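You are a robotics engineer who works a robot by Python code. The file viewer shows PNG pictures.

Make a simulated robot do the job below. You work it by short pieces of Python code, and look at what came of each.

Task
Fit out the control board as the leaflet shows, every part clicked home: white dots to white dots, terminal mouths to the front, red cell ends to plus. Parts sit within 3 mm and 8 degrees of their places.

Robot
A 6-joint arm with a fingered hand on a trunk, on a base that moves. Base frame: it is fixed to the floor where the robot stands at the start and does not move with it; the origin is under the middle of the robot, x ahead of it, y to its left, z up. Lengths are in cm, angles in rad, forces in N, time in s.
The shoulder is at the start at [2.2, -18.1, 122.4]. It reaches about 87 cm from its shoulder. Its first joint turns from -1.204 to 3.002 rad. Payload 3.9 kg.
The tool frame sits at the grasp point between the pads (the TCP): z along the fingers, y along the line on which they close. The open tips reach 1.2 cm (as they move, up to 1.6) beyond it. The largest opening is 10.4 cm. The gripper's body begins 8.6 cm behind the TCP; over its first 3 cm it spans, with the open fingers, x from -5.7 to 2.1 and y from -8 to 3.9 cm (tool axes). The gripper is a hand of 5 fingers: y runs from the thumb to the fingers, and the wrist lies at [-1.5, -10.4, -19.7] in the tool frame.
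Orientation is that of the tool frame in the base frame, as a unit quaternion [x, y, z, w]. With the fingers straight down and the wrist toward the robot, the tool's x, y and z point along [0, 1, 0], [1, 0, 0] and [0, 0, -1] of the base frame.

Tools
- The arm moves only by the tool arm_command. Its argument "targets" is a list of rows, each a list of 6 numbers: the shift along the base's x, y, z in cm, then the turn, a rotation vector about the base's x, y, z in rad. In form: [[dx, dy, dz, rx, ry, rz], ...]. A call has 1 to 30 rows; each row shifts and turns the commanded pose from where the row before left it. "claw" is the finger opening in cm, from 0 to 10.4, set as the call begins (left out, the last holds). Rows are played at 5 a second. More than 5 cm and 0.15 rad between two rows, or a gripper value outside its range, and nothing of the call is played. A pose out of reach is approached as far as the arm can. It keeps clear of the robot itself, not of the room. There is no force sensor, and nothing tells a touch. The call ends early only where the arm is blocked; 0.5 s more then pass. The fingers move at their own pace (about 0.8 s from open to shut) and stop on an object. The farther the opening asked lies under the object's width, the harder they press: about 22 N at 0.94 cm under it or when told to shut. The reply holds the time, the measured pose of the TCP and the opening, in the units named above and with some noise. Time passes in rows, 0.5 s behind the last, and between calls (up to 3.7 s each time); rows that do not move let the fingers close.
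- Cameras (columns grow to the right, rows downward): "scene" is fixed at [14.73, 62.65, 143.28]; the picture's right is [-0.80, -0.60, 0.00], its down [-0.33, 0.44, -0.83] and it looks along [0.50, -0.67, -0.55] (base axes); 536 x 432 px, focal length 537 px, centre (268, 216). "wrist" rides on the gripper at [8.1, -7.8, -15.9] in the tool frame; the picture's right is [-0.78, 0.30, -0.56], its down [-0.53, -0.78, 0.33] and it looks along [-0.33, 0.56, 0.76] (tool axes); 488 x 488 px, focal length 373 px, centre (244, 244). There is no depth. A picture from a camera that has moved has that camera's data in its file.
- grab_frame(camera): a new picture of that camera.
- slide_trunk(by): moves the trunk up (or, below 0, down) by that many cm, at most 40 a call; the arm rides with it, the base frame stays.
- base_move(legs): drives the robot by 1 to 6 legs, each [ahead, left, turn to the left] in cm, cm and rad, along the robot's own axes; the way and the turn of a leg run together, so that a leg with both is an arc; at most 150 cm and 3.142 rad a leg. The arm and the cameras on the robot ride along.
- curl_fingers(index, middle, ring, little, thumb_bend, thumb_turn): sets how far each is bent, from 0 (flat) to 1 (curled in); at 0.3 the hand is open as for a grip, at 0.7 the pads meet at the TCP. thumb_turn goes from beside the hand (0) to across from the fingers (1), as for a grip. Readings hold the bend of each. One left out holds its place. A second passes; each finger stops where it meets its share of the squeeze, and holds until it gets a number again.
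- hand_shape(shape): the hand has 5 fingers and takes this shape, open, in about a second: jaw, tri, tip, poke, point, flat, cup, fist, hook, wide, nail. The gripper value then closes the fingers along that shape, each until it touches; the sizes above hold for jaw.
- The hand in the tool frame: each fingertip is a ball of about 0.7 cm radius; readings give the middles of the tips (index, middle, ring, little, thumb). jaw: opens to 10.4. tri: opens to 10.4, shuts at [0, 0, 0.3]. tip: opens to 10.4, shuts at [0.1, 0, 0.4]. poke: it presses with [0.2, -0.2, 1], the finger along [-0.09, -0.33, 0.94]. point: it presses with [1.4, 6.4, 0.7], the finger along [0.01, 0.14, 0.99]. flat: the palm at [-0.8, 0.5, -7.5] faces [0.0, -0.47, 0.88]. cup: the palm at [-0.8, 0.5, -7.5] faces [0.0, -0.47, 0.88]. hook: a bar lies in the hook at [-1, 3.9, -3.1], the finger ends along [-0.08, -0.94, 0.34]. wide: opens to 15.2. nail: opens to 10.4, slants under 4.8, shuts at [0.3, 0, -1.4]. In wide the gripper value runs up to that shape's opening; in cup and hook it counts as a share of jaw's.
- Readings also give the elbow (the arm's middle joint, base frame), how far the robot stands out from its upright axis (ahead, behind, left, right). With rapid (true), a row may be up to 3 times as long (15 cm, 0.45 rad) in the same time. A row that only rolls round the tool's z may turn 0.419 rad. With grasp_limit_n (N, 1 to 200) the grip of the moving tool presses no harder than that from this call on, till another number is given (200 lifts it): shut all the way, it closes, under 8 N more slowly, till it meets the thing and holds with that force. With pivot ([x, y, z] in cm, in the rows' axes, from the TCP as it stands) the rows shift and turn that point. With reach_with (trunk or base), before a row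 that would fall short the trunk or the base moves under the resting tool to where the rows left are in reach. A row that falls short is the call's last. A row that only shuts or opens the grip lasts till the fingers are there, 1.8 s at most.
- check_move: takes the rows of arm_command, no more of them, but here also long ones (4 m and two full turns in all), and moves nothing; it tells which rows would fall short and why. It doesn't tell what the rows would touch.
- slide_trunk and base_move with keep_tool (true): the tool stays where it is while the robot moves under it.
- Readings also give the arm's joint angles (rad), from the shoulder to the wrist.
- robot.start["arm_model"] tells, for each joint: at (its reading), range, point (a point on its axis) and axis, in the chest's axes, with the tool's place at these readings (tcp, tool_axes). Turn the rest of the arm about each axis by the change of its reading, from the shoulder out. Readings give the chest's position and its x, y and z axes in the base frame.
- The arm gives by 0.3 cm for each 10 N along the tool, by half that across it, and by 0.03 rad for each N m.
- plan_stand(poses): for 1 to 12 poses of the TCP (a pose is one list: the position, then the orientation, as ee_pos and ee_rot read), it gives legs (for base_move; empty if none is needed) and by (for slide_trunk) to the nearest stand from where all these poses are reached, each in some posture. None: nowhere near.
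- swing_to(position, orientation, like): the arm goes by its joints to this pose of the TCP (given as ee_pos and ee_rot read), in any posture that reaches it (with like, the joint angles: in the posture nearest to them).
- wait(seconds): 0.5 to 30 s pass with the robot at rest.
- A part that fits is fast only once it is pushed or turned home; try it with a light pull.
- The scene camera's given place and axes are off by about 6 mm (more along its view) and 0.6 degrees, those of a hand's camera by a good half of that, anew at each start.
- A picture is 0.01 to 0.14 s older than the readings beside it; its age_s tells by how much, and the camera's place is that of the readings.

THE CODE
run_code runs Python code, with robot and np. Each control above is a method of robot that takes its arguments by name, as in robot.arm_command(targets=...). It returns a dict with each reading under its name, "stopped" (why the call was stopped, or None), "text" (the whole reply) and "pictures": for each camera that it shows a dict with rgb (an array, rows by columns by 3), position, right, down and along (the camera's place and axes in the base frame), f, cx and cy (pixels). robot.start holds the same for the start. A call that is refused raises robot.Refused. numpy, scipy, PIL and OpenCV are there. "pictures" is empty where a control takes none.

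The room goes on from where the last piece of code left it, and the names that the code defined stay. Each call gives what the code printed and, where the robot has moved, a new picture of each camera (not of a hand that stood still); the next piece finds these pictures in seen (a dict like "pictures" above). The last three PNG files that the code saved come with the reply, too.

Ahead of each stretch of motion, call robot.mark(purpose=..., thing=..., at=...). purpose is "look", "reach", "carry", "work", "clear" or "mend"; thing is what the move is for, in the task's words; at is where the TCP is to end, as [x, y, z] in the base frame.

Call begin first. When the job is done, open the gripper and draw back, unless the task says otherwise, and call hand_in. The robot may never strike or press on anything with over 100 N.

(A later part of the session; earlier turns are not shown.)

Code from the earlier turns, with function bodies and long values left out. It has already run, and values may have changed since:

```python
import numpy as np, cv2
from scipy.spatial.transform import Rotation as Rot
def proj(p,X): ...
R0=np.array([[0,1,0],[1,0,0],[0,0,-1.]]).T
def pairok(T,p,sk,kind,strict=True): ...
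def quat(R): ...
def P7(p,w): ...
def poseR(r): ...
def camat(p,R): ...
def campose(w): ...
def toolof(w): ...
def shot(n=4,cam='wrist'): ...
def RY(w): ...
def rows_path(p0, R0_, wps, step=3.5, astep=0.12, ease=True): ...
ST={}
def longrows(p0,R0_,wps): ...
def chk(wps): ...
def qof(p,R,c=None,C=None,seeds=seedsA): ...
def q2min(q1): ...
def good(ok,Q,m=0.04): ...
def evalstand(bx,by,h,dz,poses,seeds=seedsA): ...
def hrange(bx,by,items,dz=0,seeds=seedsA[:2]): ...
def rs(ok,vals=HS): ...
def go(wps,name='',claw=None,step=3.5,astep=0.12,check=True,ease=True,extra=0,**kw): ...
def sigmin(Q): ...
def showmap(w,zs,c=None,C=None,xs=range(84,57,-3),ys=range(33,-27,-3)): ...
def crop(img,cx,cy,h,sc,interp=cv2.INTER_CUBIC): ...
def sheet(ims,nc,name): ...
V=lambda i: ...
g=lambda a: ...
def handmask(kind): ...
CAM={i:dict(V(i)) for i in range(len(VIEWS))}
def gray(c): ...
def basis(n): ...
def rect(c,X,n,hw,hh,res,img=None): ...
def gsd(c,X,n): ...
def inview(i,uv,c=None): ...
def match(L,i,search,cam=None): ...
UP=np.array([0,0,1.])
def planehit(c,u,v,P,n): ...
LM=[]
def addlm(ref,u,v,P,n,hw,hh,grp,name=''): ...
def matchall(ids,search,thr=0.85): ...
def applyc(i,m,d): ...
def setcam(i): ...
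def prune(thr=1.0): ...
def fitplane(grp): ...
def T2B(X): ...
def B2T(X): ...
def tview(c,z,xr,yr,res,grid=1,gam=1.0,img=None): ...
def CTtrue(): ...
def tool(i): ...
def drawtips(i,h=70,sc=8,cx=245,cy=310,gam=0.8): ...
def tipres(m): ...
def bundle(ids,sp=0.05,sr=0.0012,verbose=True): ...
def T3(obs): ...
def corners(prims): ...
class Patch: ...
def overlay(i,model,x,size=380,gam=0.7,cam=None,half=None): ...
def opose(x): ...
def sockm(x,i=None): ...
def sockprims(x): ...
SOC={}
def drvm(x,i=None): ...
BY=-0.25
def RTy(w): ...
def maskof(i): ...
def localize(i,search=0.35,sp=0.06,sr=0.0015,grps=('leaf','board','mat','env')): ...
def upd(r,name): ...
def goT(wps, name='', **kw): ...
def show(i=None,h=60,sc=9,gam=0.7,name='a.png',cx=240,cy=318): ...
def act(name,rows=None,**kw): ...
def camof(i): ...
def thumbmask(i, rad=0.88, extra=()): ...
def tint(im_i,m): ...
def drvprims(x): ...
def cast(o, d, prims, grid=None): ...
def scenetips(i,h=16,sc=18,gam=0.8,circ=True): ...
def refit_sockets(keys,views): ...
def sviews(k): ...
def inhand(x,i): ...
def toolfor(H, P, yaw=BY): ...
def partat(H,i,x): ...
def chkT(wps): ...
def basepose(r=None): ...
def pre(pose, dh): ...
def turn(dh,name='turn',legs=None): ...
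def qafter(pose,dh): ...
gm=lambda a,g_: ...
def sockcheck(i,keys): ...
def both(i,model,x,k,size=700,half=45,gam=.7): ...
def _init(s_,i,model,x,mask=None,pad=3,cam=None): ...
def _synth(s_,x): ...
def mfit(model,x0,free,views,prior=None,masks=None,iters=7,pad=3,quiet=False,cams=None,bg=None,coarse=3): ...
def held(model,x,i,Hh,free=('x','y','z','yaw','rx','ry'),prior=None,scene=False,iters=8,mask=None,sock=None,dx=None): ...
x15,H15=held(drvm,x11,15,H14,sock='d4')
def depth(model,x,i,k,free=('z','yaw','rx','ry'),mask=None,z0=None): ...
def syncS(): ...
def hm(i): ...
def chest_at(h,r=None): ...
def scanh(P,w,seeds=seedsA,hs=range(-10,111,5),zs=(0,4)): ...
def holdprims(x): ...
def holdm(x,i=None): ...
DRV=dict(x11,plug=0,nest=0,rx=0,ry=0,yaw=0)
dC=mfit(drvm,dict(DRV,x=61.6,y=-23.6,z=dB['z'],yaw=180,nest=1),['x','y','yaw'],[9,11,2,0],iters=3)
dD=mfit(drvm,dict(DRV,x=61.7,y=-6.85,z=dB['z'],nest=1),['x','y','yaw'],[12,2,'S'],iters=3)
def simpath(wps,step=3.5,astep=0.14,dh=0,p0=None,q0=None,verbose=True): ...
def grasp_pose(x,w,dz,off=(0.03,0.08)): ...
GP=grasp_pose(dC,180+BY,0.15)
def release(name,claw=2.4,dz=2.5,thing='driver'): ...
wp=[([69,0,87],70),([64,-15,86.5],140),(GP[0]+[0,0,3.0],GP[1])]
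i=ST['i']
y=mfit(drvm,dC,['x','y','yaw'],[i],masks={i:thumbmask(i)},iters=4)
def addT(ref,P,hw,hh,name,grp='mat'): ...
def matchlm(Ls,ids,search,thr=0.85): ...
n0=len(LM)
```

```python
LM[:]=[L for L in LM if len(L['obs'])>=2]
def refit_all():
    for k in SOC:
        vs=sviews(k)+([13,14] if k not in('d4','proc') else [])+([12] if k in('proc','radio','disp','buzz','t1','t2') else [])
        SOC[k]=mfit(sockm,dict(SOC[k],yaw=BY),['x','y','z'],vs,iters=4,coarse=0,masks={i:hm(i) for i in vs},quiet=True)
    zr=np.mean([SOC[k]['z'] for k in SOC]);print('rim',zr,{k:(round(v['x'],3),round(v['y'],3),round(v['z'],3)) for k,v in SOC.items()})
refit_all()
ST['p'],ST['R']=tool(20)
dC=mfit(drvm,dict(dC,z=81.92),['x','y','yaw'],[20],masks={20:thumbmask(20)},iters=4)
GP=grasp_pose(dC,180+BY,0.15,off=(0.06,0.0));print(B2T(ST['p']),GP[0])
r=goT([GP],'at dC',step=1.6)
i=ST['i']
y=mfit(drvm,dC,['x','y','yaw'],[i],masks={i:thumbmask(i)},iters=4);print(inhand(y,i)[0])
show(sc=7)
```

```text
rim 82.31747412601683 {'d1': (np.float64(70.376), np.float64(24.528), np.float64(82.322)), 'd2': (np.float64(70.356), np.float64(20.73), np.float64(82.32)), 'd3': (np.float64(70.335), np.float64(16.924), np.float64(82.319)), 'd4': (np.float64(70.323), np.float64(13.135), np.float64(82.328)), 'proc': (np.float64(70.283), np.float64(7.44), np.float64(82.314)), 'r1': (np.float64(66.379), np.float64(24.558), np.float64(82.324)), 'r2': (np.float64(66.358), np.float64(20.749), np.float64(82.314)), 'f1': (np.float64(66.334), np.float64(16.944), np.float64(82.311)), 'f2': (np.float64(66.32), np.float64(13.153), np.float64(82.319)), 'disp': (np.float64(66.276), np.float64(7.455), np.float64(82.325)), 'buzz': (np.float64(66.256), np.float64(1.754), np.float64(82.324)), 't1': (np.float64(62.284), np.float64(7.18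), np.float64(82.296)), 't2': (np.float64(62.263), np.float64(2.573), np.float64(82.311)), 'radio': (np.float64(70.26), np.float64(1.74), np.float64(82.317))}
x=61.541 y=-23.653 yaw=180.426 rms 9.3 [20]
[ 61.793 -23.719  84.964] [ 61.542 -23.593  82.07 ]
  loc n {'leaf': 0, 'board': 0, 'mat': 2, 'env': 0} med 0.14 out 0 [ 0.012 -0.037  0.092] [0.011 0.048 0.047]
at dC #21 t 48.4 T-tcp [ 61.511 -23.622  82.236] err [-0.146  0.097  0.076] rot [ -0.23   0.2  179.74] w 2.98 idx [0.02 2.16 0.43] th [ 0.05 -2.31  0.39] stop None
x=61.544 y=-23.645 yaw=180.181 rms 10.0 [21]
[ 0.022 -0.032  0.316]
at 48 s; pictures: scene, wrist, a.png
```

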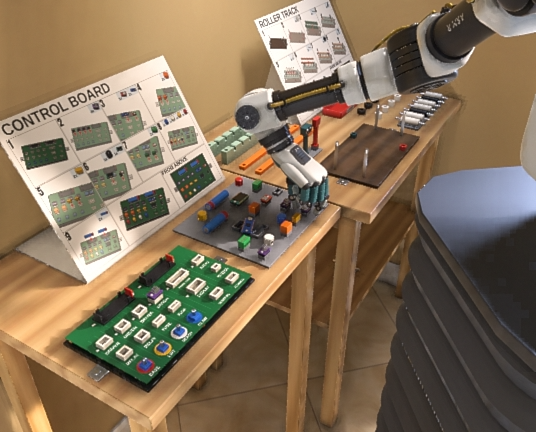

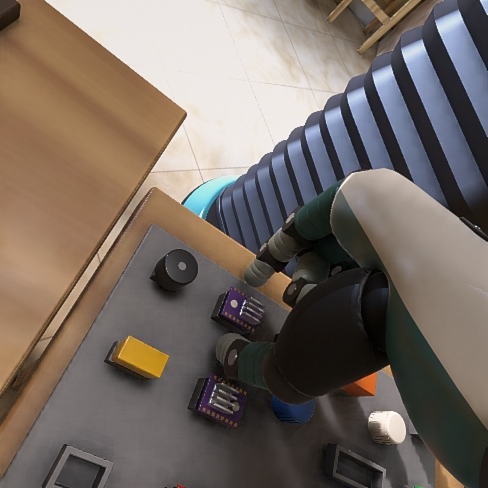

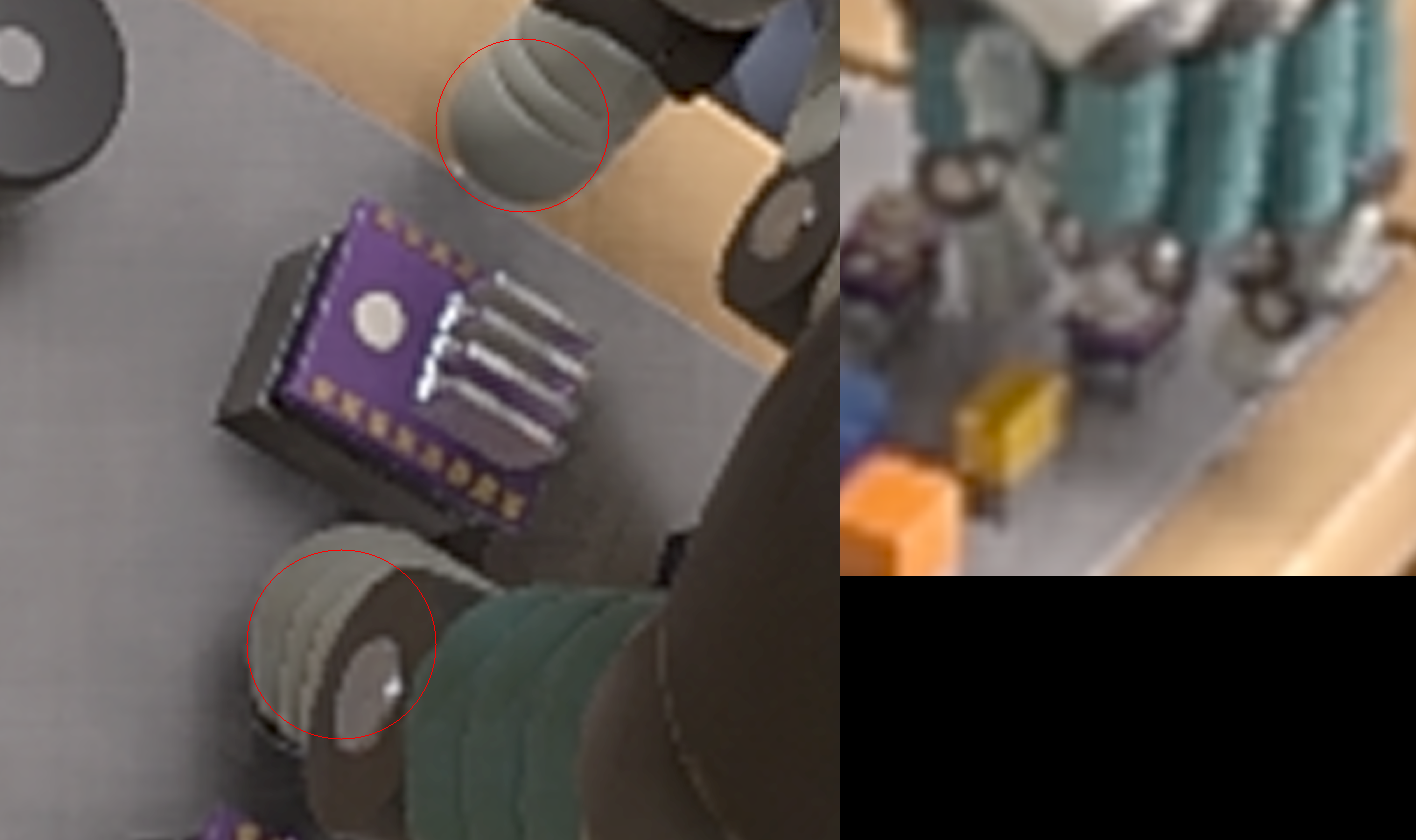

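```python
r=robot.arm_command(targets=[[0,0,-0.22,0,0,0]]);ST['cp']=ST['cp']+[0,0,-.22]
robot.mark(purpose='carry',thing='driver',at=T2B([70.33,16.92,83]).tolist())
r=act('lift dC',[[0.]*6,[0,0,.5,0,0,0],[0,0,1.2,0,0,0],[0,0,1.5,0,0,0]],claw=0.0,grasp_limit_n=10)
i=ST['i']
Hg=(np.array([0.03,0.0,0.0]),R0.T.copy())
y,Hh=held(drvm,DRV,i,Hg,prior={'z':0.1})
sheet([overlay(i,drvm,y,700,.6,half=36),gm(crop(CAM[i]['rgb'],245,315,36,700/72),.6)],2,'a.png')
```

```text
loc n {'leaf': 0, 'board': 0, 'mat': 1, 'env': 0} med 0.05 out 0 [ 0.133 -0.128 -0.053] [-0.09  -0.095  0.002]
lift dC #22 t 51.3 T-tcp [ 61.578 -23.338  85.073] err [-0.079  0.381 -0.067] rot [  0.3    0.58 179.64] w 1.27 idx [0.1  1.03 0.36] th [-0.02 -1.4   0.19] stop None
x=61.500 y=-23.380 z=85.061 yaw=181.779 rx=-1.475 ry=3.274 rms 10.7 [22]
  in hand [0.042 0.078 0.013] [-1.899  3.444  2.175]
at 51 s; pictures: scene, wrist, a.png
```

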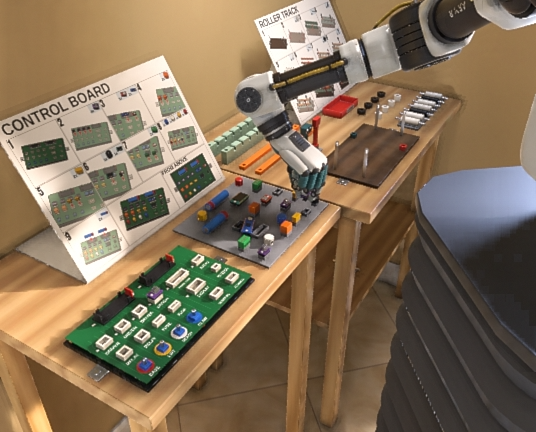

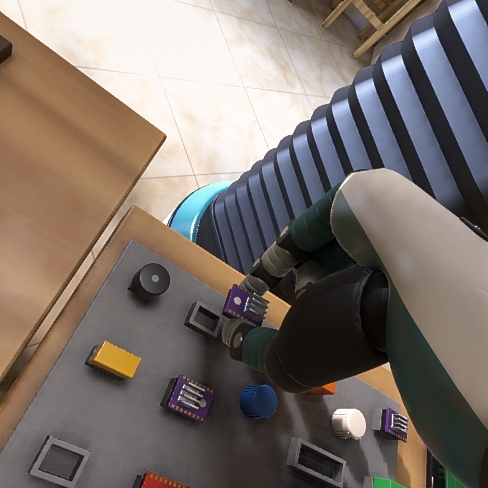

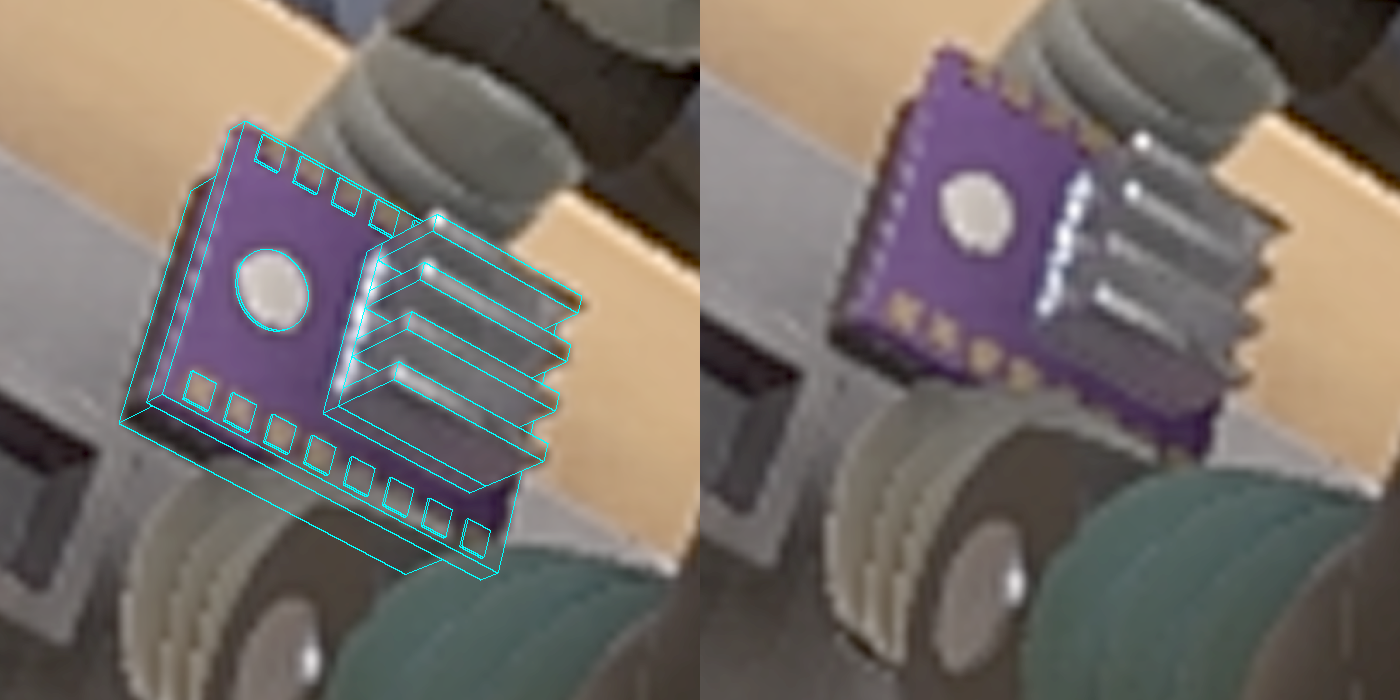

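```python
for L in LM:
    if L['name']=='dC':L['gone']=True;L['obs'].pop(22,None)
k='d3';S_=SOC[k]
hov=toolfor(Hh,[S_['x'],S_['y'],84.7])
wp=[([64,-15,86.5],140),([69,0,87],70),(hov[0]+[0,-2,2],hov[1]),hov]
simpath(wp,astep=.145);print(chkT(wp+[(hov[0]-[0,0,2.3],hov[1])]))
r=goT(wp,'hover d3',astep=0.145)
i=ST['i'];y,Hh2=held(drvm,DRV,i,Hh,prior={'z':0.05},sock=k)
sheet([both(i,drvm,y,k),both('S%d'%i,drvm,y,k,half=18)],2,'a.png')
```

```text
rows 24 sig 0.17 lim 0.20 body 0.08 maxstep 0.25 end [ 0.111  0.013  1.516 -0.468 -1.094  0.844]
None
  loc n {'leaf': 7, 'board': 9, 'mat': 0, 'env': 0} med 0.03 out 1 [-0.103 -0.005 -0.009] [-0.028 -0.009 -0.068]
hover d3 #23 t 57.0 T-tcp [70.263 16.871 84.909] err [-0.072  0.367  0.136] rot [ 2.14 -3.63 -2.34] w 1.27 idx [0.1  1.03 0.36] th [ 0.1  -1.48  0.17] stop None
x=70.251 y=16.965 z=84.992 yaw=-2.547 rx=0.184 ry=0.338 rms 11.1 [23]
  in hand [ 0.097 -0.011 -0.08 ] [-2.034  3.914 -0.223]
at 57 s; pictures: scene, wrist, a.png
```

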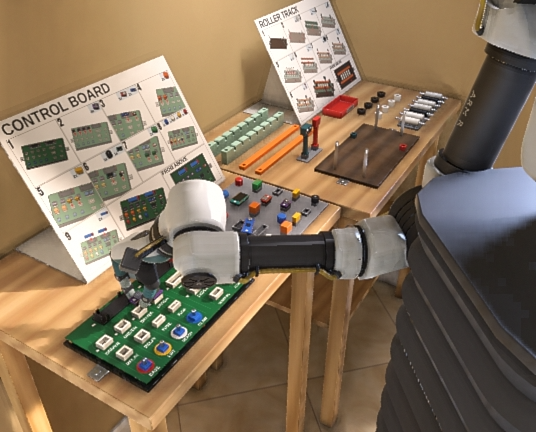

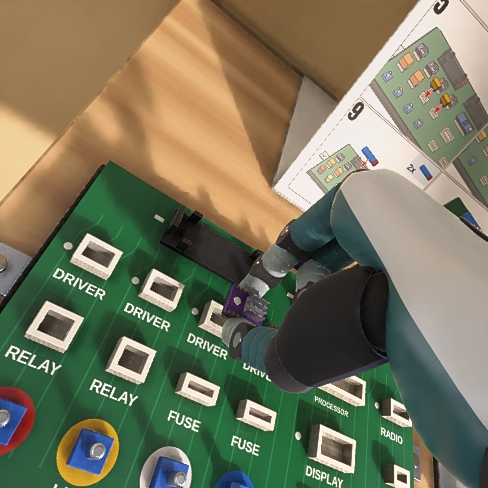

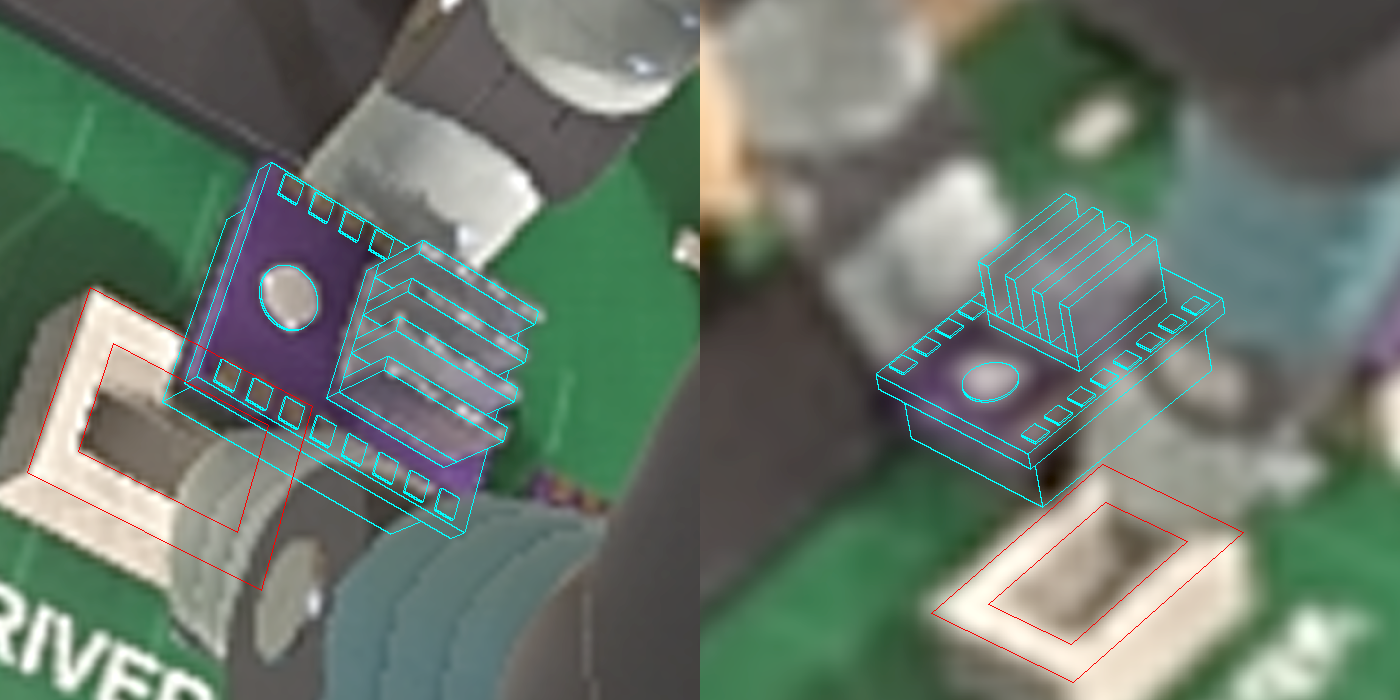

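```python
def fixz(Hh,z):
    # slide the in-hand estimate along the camera ray to a given tool z
    ct,_=CTtrue();d=Hh[0]-ct;return ct+d*(z-ct[2])/d[2],Hh[1]
def report(Hh,x,k,i=None,lever=1.4):
    i=ST['i'] if i is None else i;y=partat(Hh,i,x);pos,R=opose(y);tip=B2T(pos+R@[0,0,-lever])
    print('  part at %.3f %.3f %.3f  tip off %.3f %.3f  rx %.1f ry %.1f yaw %.1f'%(y['x'],y['y'],y['z'],tip[0]-SOC[k]['x'],tip[1]-SOC[k]['y'],y['rx'],y['ry'],y['yaw']));return y
Hh2=fixz(Hh2,-0.05);report(Hh2,DRV,k)
r=goT([toolfor(Hh2,[S_['x'],S_['y'],84.1])],'near d3',step=1.0)
i=ST['i'];y,Hh3=held(drvm,DRV,i,Hh2,prior={'z':0.05},sock=k);Hh3=fixz(Hh3,-0.05);y=report(Hh3,DRV,k)
sheet([both(i,drvm,y,k),both('S%d'%i,drvm,y,k,half=18)],2,'a.png')
```

```text
part at 70.268 16.950 84.963  tip off -0.076 0.031  rx 0.2 ry 0.3 yaw -2.5
  loc n {'leaf': 8, 'board': 9, 'mat': 0, 'env': 0} med 0.04 out 1 [ 0.061 -0.04   0.016] [-0.079  0.043  0.072]
near d3 #24 t 57.6 T-tcp [70.289 16.718 84.088] err [-0.116  0.242  0.177] rot [ 1.85 -3.83 -0.27] w 1.27 idx [0.1  1.03 0.36] th [ 0.1  -1.48  0.17] stop None
x=70.250 y=16.831 z=84.217 yaw=-1.226 rx=-0.034 ry=0.393 rms 11.9 [24]
  in hand [ 0.117 -0.031 -0.128] [-1.917  4.202 -0.962]
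  part at 70.295 16.793 84.141  tip off -0.049 -0.131  rx -0.0 ry 0.4 yaw -1.2
at 58 s; pictures: scene, wrist, a.png
```

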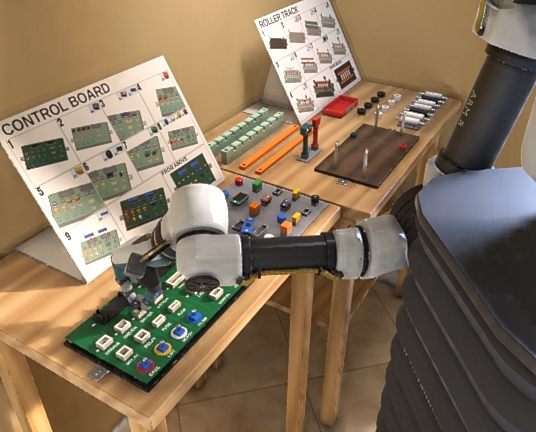

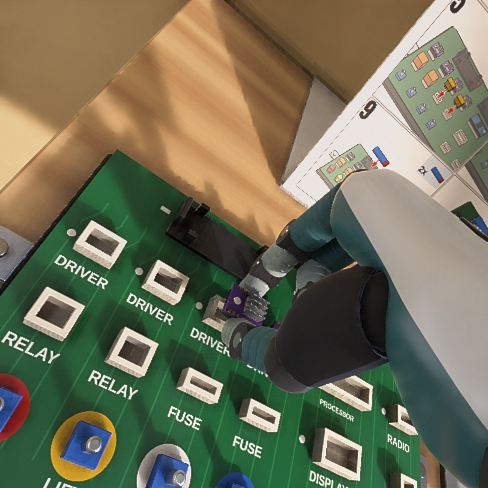

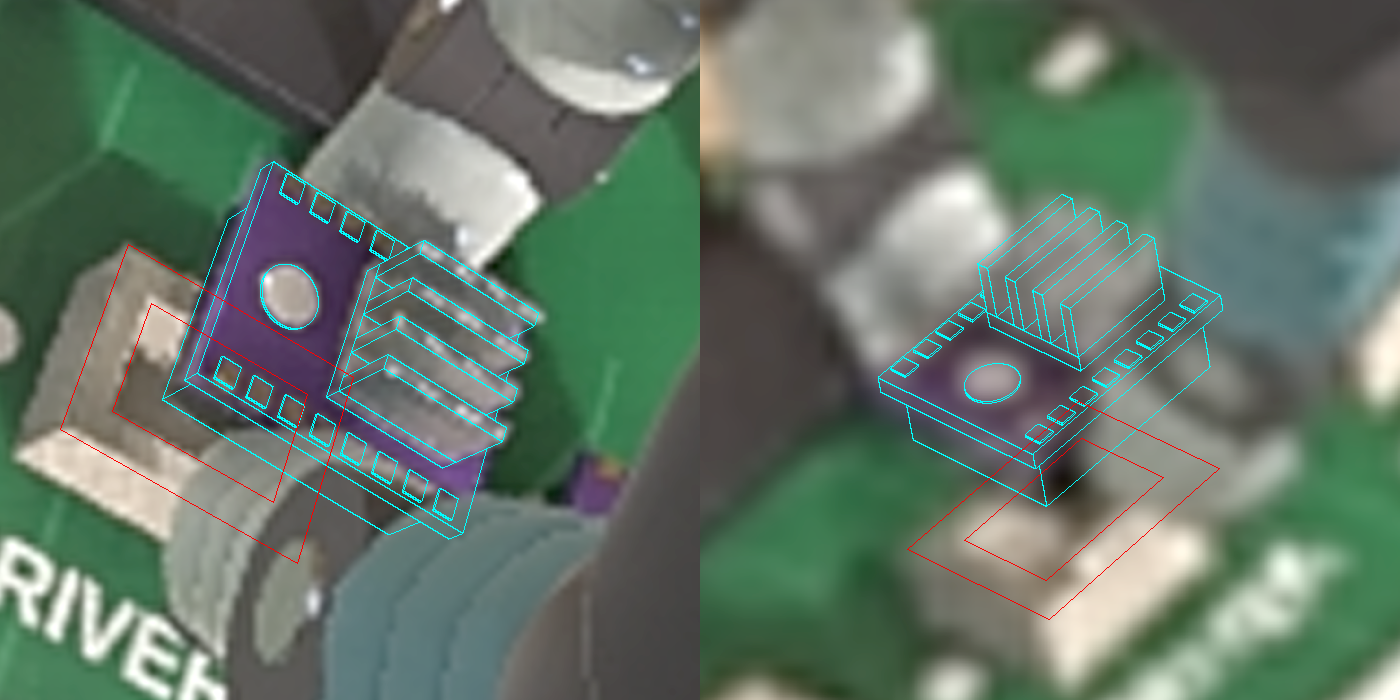

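```python
def dT(v): return [float(a) for a in T2B(v)]+[0.,0.,0.]
robot.mark(purpose='work',thing='driver',at=T2B([70.33,16.85,82.95]).tolist())
r=act('enter d3',[dT([0.06,0.10,-0.1]),dT([0,0,-0.3]),dT([0,0,-0.4]),dT([0,0,-0.3])])
i=ST['i'];y,Hh4=held(drvm,DRV,i,Hh3,prior={'z':0.05},sock=k);y=report(fixz(Hh4,-0.05),DRV,k)
yd=depth(drvm,y,i,k)
sheet([both(i,drvm,yd,k),both('S%d'%i,drvm,yd,k,half=18)],2,'a.png')
```

```text
loc n {'leaf': 7, 'board': 9, 'mat': 0, 'env': 0} med 0.04 out 1 [0.016 0.04  0.054] [ 0.012 -0.049 -0.089]
enter d3 #25 t 58.8 T-tcp [70.332 16.772 83.313] err [-0.134  0.195  0.502] rot [ 1.94 -4.08 -0.28] w 1.26 idx [0.13 1.18 0.37] th [ 0.1  -1.48  0.17] stop None
x=70.332 y=16.880 z=83.501 yaw=-1.112 rx=-0.143 ry=1.426 rms 11.3 [25]
  in hand [ 0.115  0.013 -0.183] [-2.109  5.485 -0.845]
  part at 70.411 16.815 83.370  tip off 0.041 -0.112  rx -0.1 ry 1.4 yaw -1.1
z=83.537 yaw=-0.105 rx=0.083 ry=-0.408 rms 11.2 [25]
  above rim 1.218
at 59 s; pictures: scene, wrist, a.png
```

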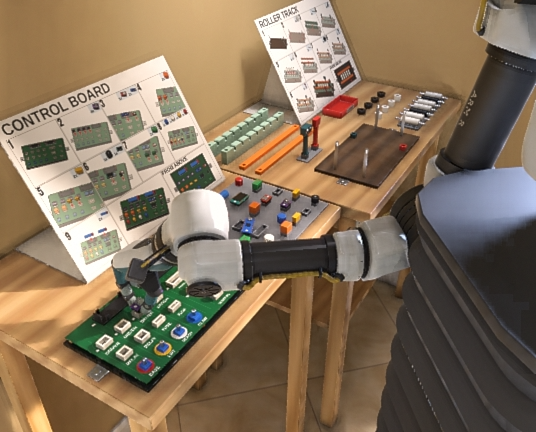

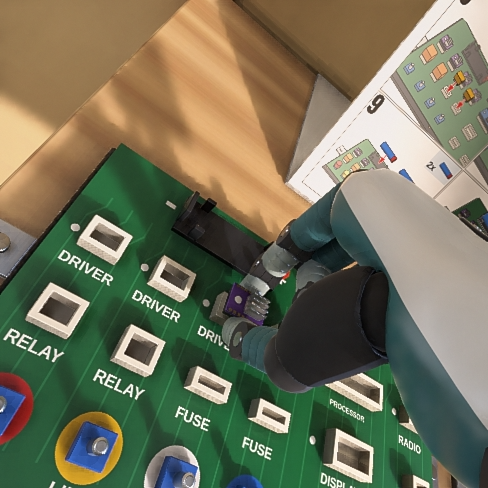

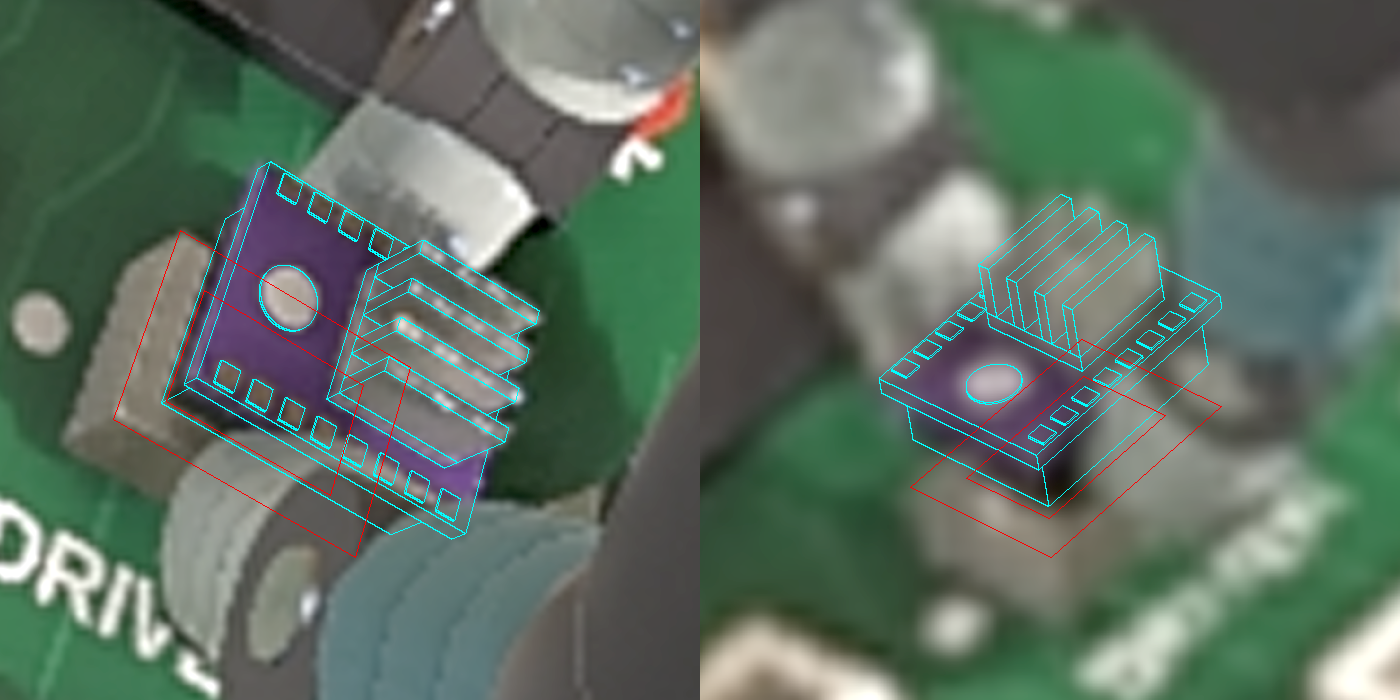

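```python
robot.mark(purpose='mend',thing='driver',at=T2B([70.33,16.85,82.95]).tolist())
r=act('slide d3',[dT([0,0,0.25]),dT([-0.02,0.12,0]),dT([0,0,-0.15]),dT([0,0,-0.15])])
i=ST['i'];y,Hh4=held(drvm,DRV,i,Hh3,prior={'z':0.05},sock=k);y=report(fixz(Hh4,-0.05),DRV,k)
yd=depth(drvm,y,i,k)
sheet([both(i,drvm,yd,k),both('S%d'%i,drvm,yd,k,half=18)],2,'a.png')
```

```text
loc n {'leaf': 6, 'board': 10, 'mat': 0, 'env': 0} med 0.06 out 1 [0.119 0.005 0.135] [ 0.047 -0.025  0.036]
slide d3 #26 t 59.9 T-tcp [70.281 16.887 83.046] err [-0.164  0.191  0.285] rot [ 1.78 -4.09 -0.31] w 1.24 idx [0.13 1.18 0.37] th [ 0.05 -1.46  0.21] stop None
x=70.294 y=16.996 z=83.279 yaw=-0.424 rx=-2.173 ry=0.496 rms 11.3 [26]
  in hand [ 0.115  0.029 -0.228] [-3.968  4.583 -0.035]
  part at 70.401 16.907 83.106  tip off 0.053 -0.070  rx -2.2 ry 0.5 yaw -0.4
z=83.178 yaw=-3.508 rx=-5.257 ry=4.112 rms 12.2 [26]
  above rim 0.859
at 60 s; pictures: scene, wrist, a.png
```

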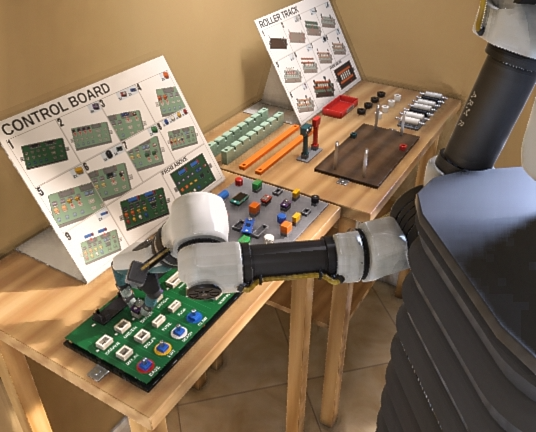

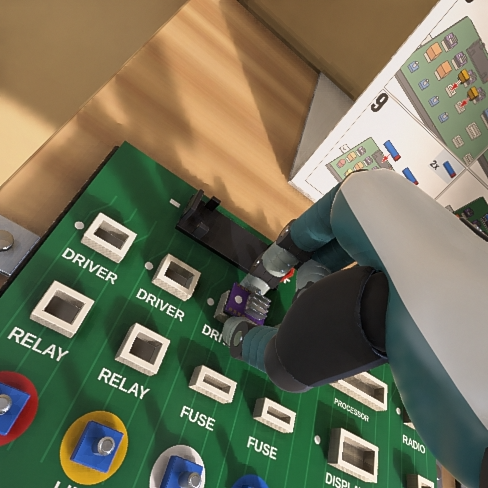

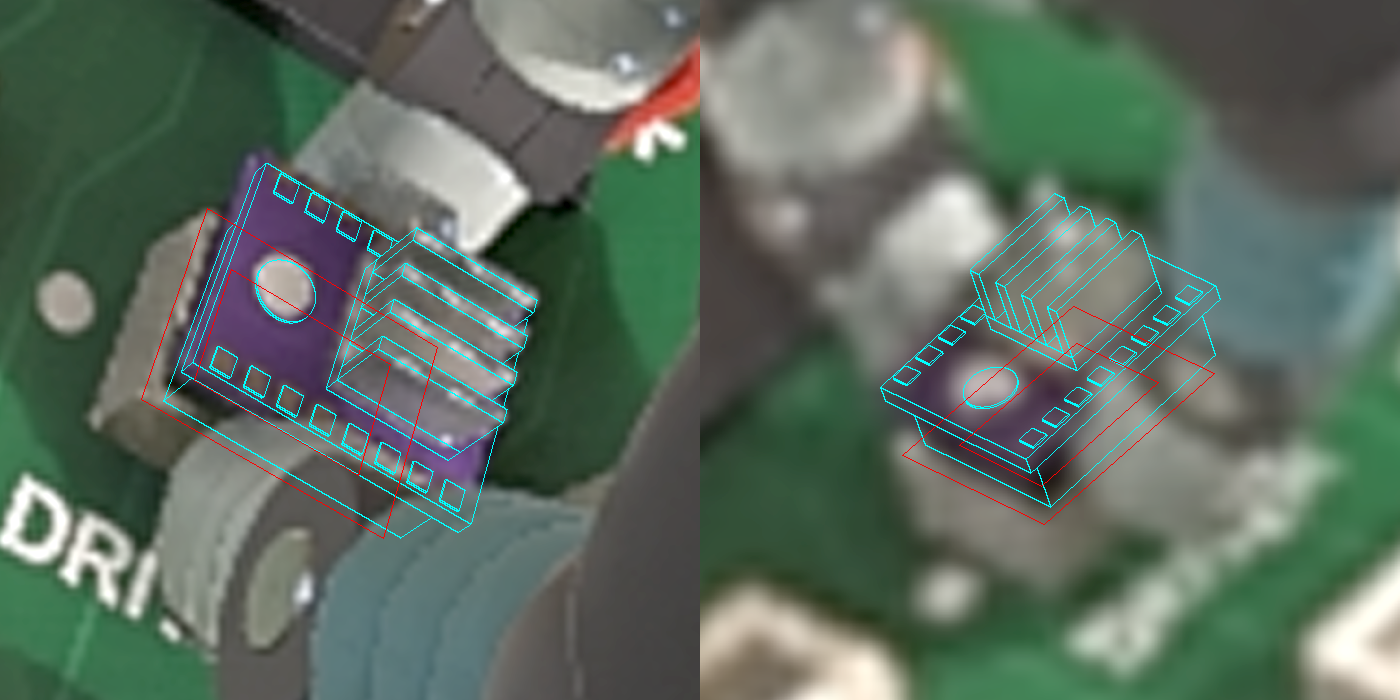

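```python
robot.mark(purpose='work',thing='driver',at=T2B([70.3,16.85,82.85]).tolist())
r=act('push d3',[dT([0,-0.02,-0.25]),dT([0,0,-0.25])])
i=ST['i']
def depth(model,x,i,k,free=('x','y','z','yaw','rx','ry'),mask=None,z0=None,yaw=None):
    x0=dict(x,x=SOC[k]['x'],y=SOC[k]['y'],rx=0,ry=0,yaw=BY if yaw is None else yaw)
    if z0 is not None:x0['z']=z0
    y=mfit(model,x0,list(free),[i],masks={i:thumbmask(i) if mask is None else mask},bg=[(sockm,SOC[k])],iters=6,prior={'rx':2,'ry':2,'yaw':3})
    # depth along the camera ray is weak: take the point of the ray nearest to the socket's axis
    c=B2T(CAM[i]['position']);d=np.array([y['x'],y['y'],y['z']])-c;t=(np.array([SOC[k]['x'],SOC[k]['y']])-c[:2])@d[:2]/(d[:2]@d[:2]);P=c+t*d
    y.update(x=P[0],y=P[1],z=P[2]);print('  above rim %.3f, across %.3f %.3f'%(P[2]-SOC[k]['z'],P[0]-SOC[k]['x'],P[1]-SOC[k]['y']));return y
yd=depth(drvm,y,i,k,z0=83.03)
y0=depth(drvm,y,18,'d4',z0=83.03);y0=depth(drvm,y,19,'d4',z0=83.03)
sheet([both(i,drvm,yd,k),both('S%d'%i,drvm,yd,k,half=18)],2,'a.png')
```

```text
loc n {'leaf': 6, 'board': 10, 'mat': 0, 'env': 0} med 0.03 out 1 [ 0.006 -0.021 -0.014] [-0.023  0.016  0.002]
push d3 #27 t 60.7 T-tcp [70.25  16.866 82.805] err [-0.195  0.19   0.544] rot [ 2.03 -4.16 -0.29] w 1.24 idx [0.13 1.18 0.37] th [ 0.15 -1.36  0.23] stop None
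x=70.309 y=16.963 z=83.043 yaw=-0.087 rx=-0.543 ry=-0.089 rms 10.4 [27]
  above rim 0.667, across 0.009 0.011
x=70.257 y=13.191 z=83.135 yaw=-0.670 rx=0.154 ry=0.346 rms 10.0 [18]
  above rim 0.697, across -0.003 -0.003
x=70.413 y=13.149 z=82.898 yaw=1.846 rx=1.011 ry=-1.260 rms 13.6 [19]
  above rim 0.656, across 0.047 0.053
at 61 s; pictures: scene, wrist, a.png
```

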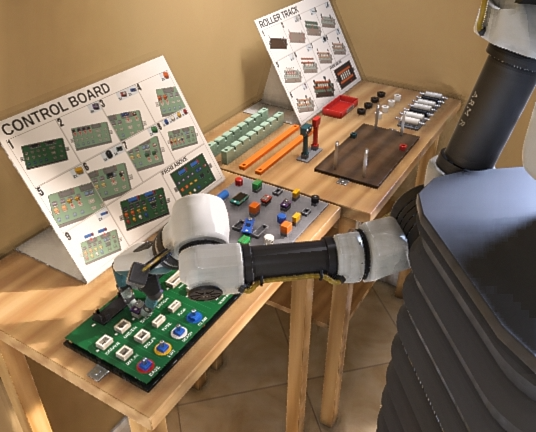

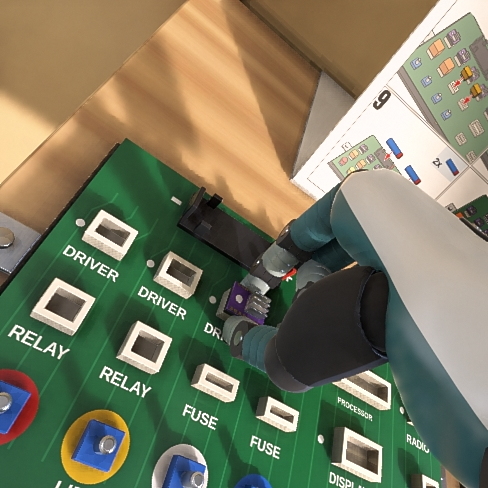

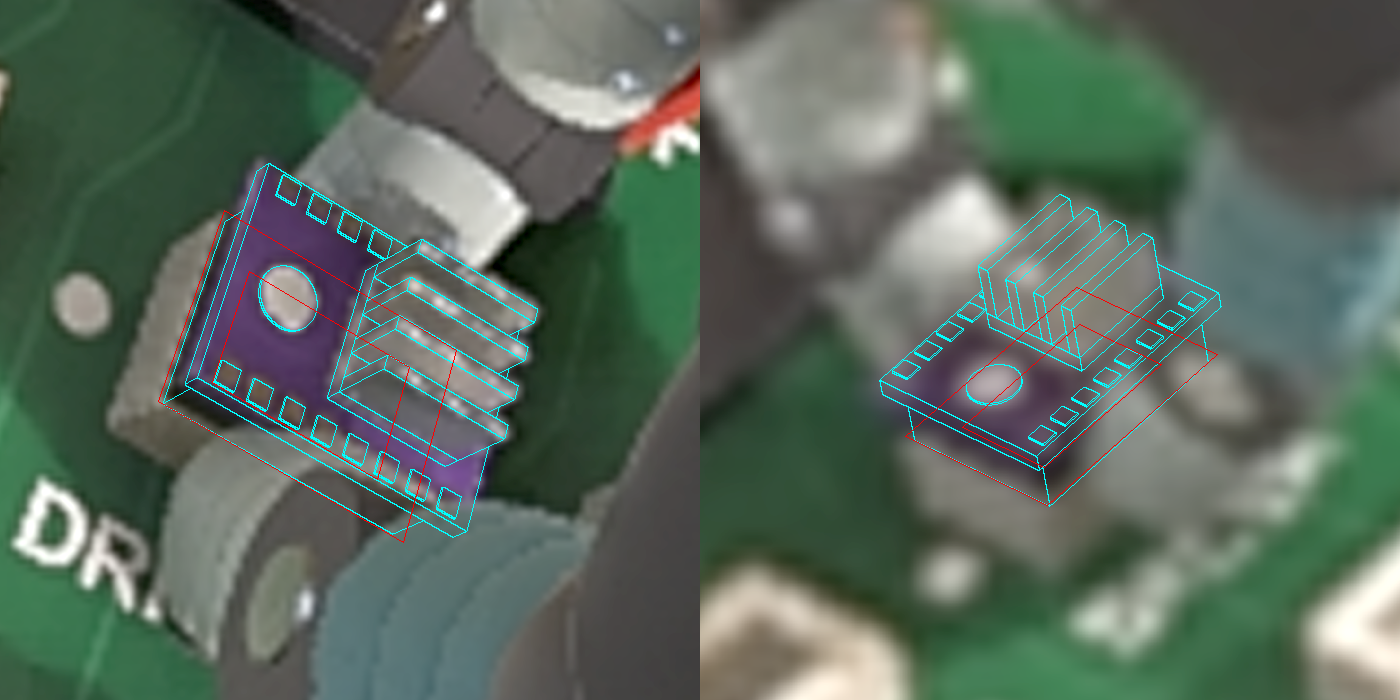

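```python
def pulltest(model,x,k,mask=None,target=-0.33,yaw=None):
    e=ST['p'][2]-ST['cp'][2];up_=e-target+0.1
    z0=ST['p'][2];act('pull '+k,[[0,0,up_/2,0,0,0]]*2)
    y=depth(model,x,ST['i'],k,mask=mask,yaw=yaw);print('  tcp rose %.2f, part rose %.2f'%(ST['p'][2]-z0,y['z']-x['z']));return y['z']-x['z']<0.09 and ST['p'][2]-ST['cp'][2]<-0.2
ok=pulltest(drvm,yd,k);print(ok)
if ok:
    r=release('clear d3');show(sc=6,h=70)
dD=mfit(drvm,dict(dD,z=81.92),['x','y','yaw'],[12,21,22,2],iters=3)
GP=grasp_pose(dD,BY,0.15,off=(0.06,0.0))
wp=[([66,2,87],BY),(GP[0]+[0,0,3.0],GP[1]),GP];simpath(wp);print(chkT(wp))
print(scanh([70.36,20.73,83],RTy(0)@Rot.from_rotvec([0.07,0,0]).as_matrix()),'|',scanh([70.36,20.73,83],RTy(0)@Rot.from_rotvec([-0.07,0,0]).as_matrix()))
```

```text
loc n {'leaf': 6, 'board': 10, 'mat': 0, 'env': 0} med 0.03 out 1 [ 0.021 -0.04   0.011] [-0.034  0.008  0.004]
pull d3 #28 t 61.6 T-tcp [70.279 16.935 83.248] err [-0.166  0.259  0.013] rot [ 1.92 -3.92 -0.32] w 1.17 idx [0.13 1.18 0.37] th [ 0.09 -1.44  0.19] stop None
x=70.517 y=16.917 z=82.908 yaw=-3.214 rx=0.989 ry=-1.455 rms 12.4 [28]
  above rim 0.775, across 0.070 0.085
  tcp rose 0.44, part rose 0.11
False
x=61.639 y=-6.970 yaw=1.220 rms 12.5 [12, 21, 22, 2]
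rows 10 sig 0.26 lim 0.42 body 0.07 maxstep 0.14 end [-0.633  0.623  1.901 -0.122 -0.886  1.228]
None
40(s39,m3) 45(s42,m10) 50(s43,m16) 55(s44,m22) 60(s42,m27) 65(s38,m35) 70(s33,m46) 75(s26,m58) 80(s16,m53) | 45(s37,m3) 50(s39,m9) 55(s41,m14) 60(s42,m19) 65(s41,m29) 70(s36,m39) 75(s30,m49) 80(s23,m58) 85(s13,m34)
at 62 s; pictures: scene, wrist
```

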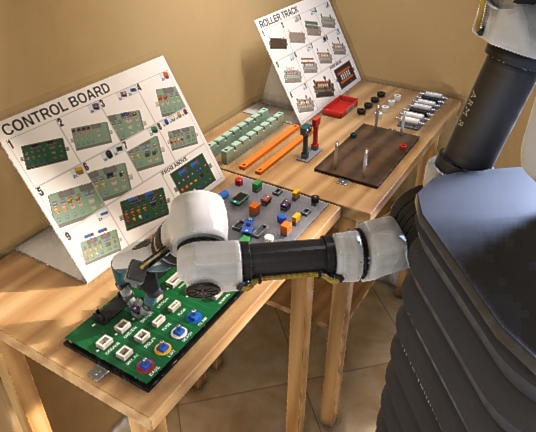

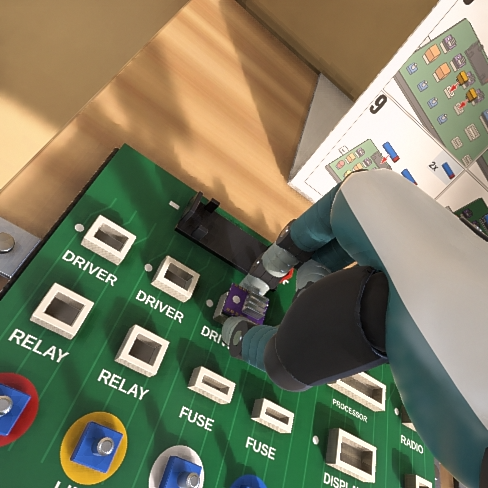

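```python
y28,H28=held(drvm,DRV,28,fixz(Hh4,-0.12),prior={'z':0.05},sock=k)
def at(i,P,h=34,sc=5.6,g_=.6):
    c=camof(i);uv=proj(c,T2B(P));return gm(crop(c['rgb'],uv[0],uv[1],h,sc),g_)
P3=[SOC['d3']['x'],SOC['d3']['y'],82.6];P4=[SOC['d4']['x'],SOC['d4']['y'],82.6]
sheet([at(26,P3),at(27,P3),at(28,P3),at(15,P4),at(16,P4),at(18,P4),at('S27',P3,13,14.6),at('S28',P3,13,14.6),at('S16',P4,13,14.6)],3,'a.png')
```

```text
x=70.220 y=17.163 z=83.538 yaw=-1.147 rx=-8.089 ry=0.902 rms 11.7 [28]
  in hand [ 0.237 -0.041 -0.285] [-10.037   4.86   -0.505]
at 62 s; pictures: a.png
```

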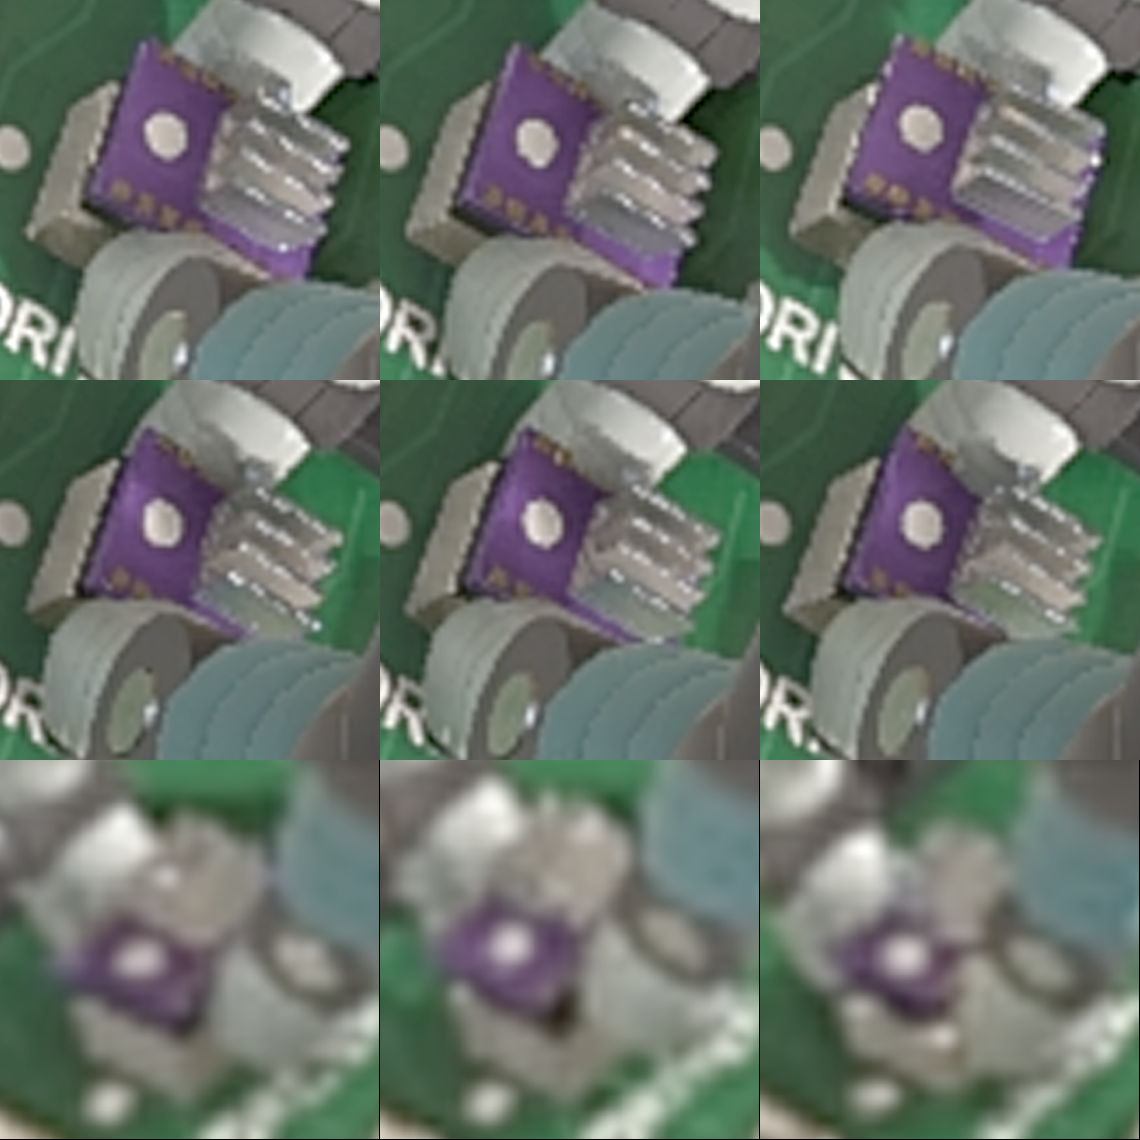

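```python
robot.mark(purpose='mend',thing='driver',at=T2B([70.3,16.8,82.8]).tolist())
r=act('repush d3',[dT([0.03,-0.12,-0.1]),dT([0,0,-0.35]),dT([0,0,-0.35]),dT([0,0,-0.35])],claw=0.0,grasp_limit_n=16)
i=ST['i'];yd=depth(drvm,y,i,k,z0=83.03)
sheet([at(27,P3),at(i,P3),at(16,P4),at('S27',P3,13,14.6),at('S%d'%i,P3,13,14.6),at('S16',P4,13,14.6)],3,'a.png')
```

```text
loc n {'leaf': 6, 'board': 10, 'mat': 0, 'env': 0} med 0.04 out 1 [ 0.07  -0.114 -0.011] [-0.011  0.07  -0.043]
repush d3 #29 t 62.7 T-tcp [70.31  16.816 82.809] err [-0.166  0.259  0.725] rot [ 2.09 -4.16 -0.27] w 0.97 idx [0.06 0.98 0.32] th [ 0.08 -1.22  0.16] stop None
x=70.338 y=16.935 z=83.040 yaw=-1.890 rx=-1.158 ry=0.029 rms 10.7 [29]
  above rim 0.715, across 0.007 0.008
at 63 s; pictures: scene, wrist, a.png
```

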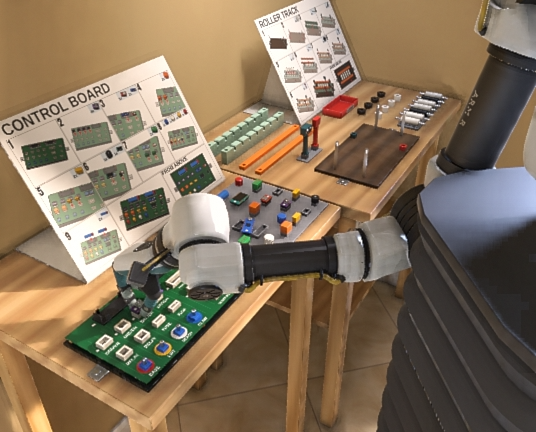

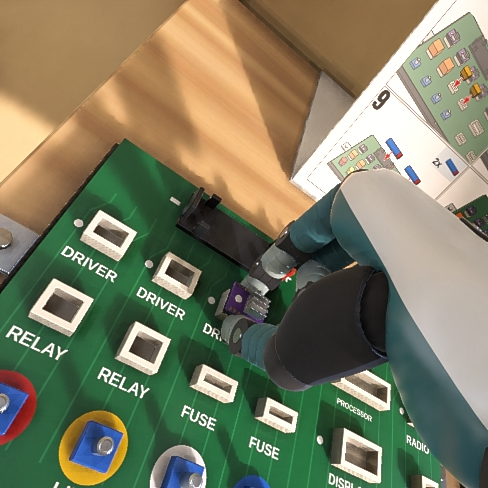

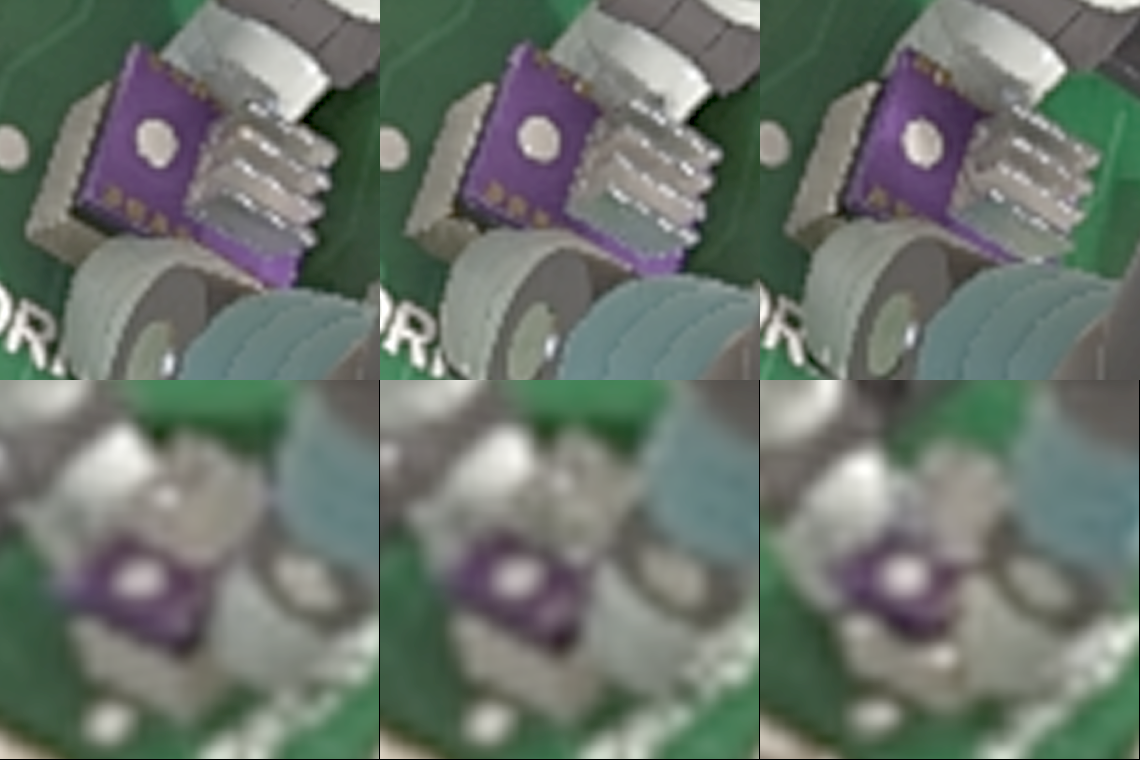

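```python
r=act('pull d3',[[0,0,0.6,0,0,0],[0,0,0.4,0,0,0]])
i=ST['i'];y2=depth(drvm,yd,i,k,z0=83.1)
sheet([at(29,P3),at(i,P3),at('S29',P3,13,14.6),at('S%d'%i,P3,13,14.6)],2,'a.png')
```

```text
loc n {'leaf': 6, 'board': 9, 'mat': 0, 'env': 0} med 0.02 out 1 [ 0.015 -0.02  -0.017] [-0.047 -0.069 -0.015]
pull d3 #30 t 63.3 T-tcp [70.35  16.764 82.922] err [-0.126  0.208 -0.163] rot [ 1.88 -3.7  -0.3 ] w 0.89 idx [0.06 0.98 0.32] th [ 0.2  -1.28  0.24] stop None
x=70.348 y=16.924 z=83.019 yaw=-2.485 rx=-1.232 ry=0.297 rms 10.9 [30]
  above rim 0.713, across 0.006 0.007
at 63 s; pictures: scene, wrist, a.png
```

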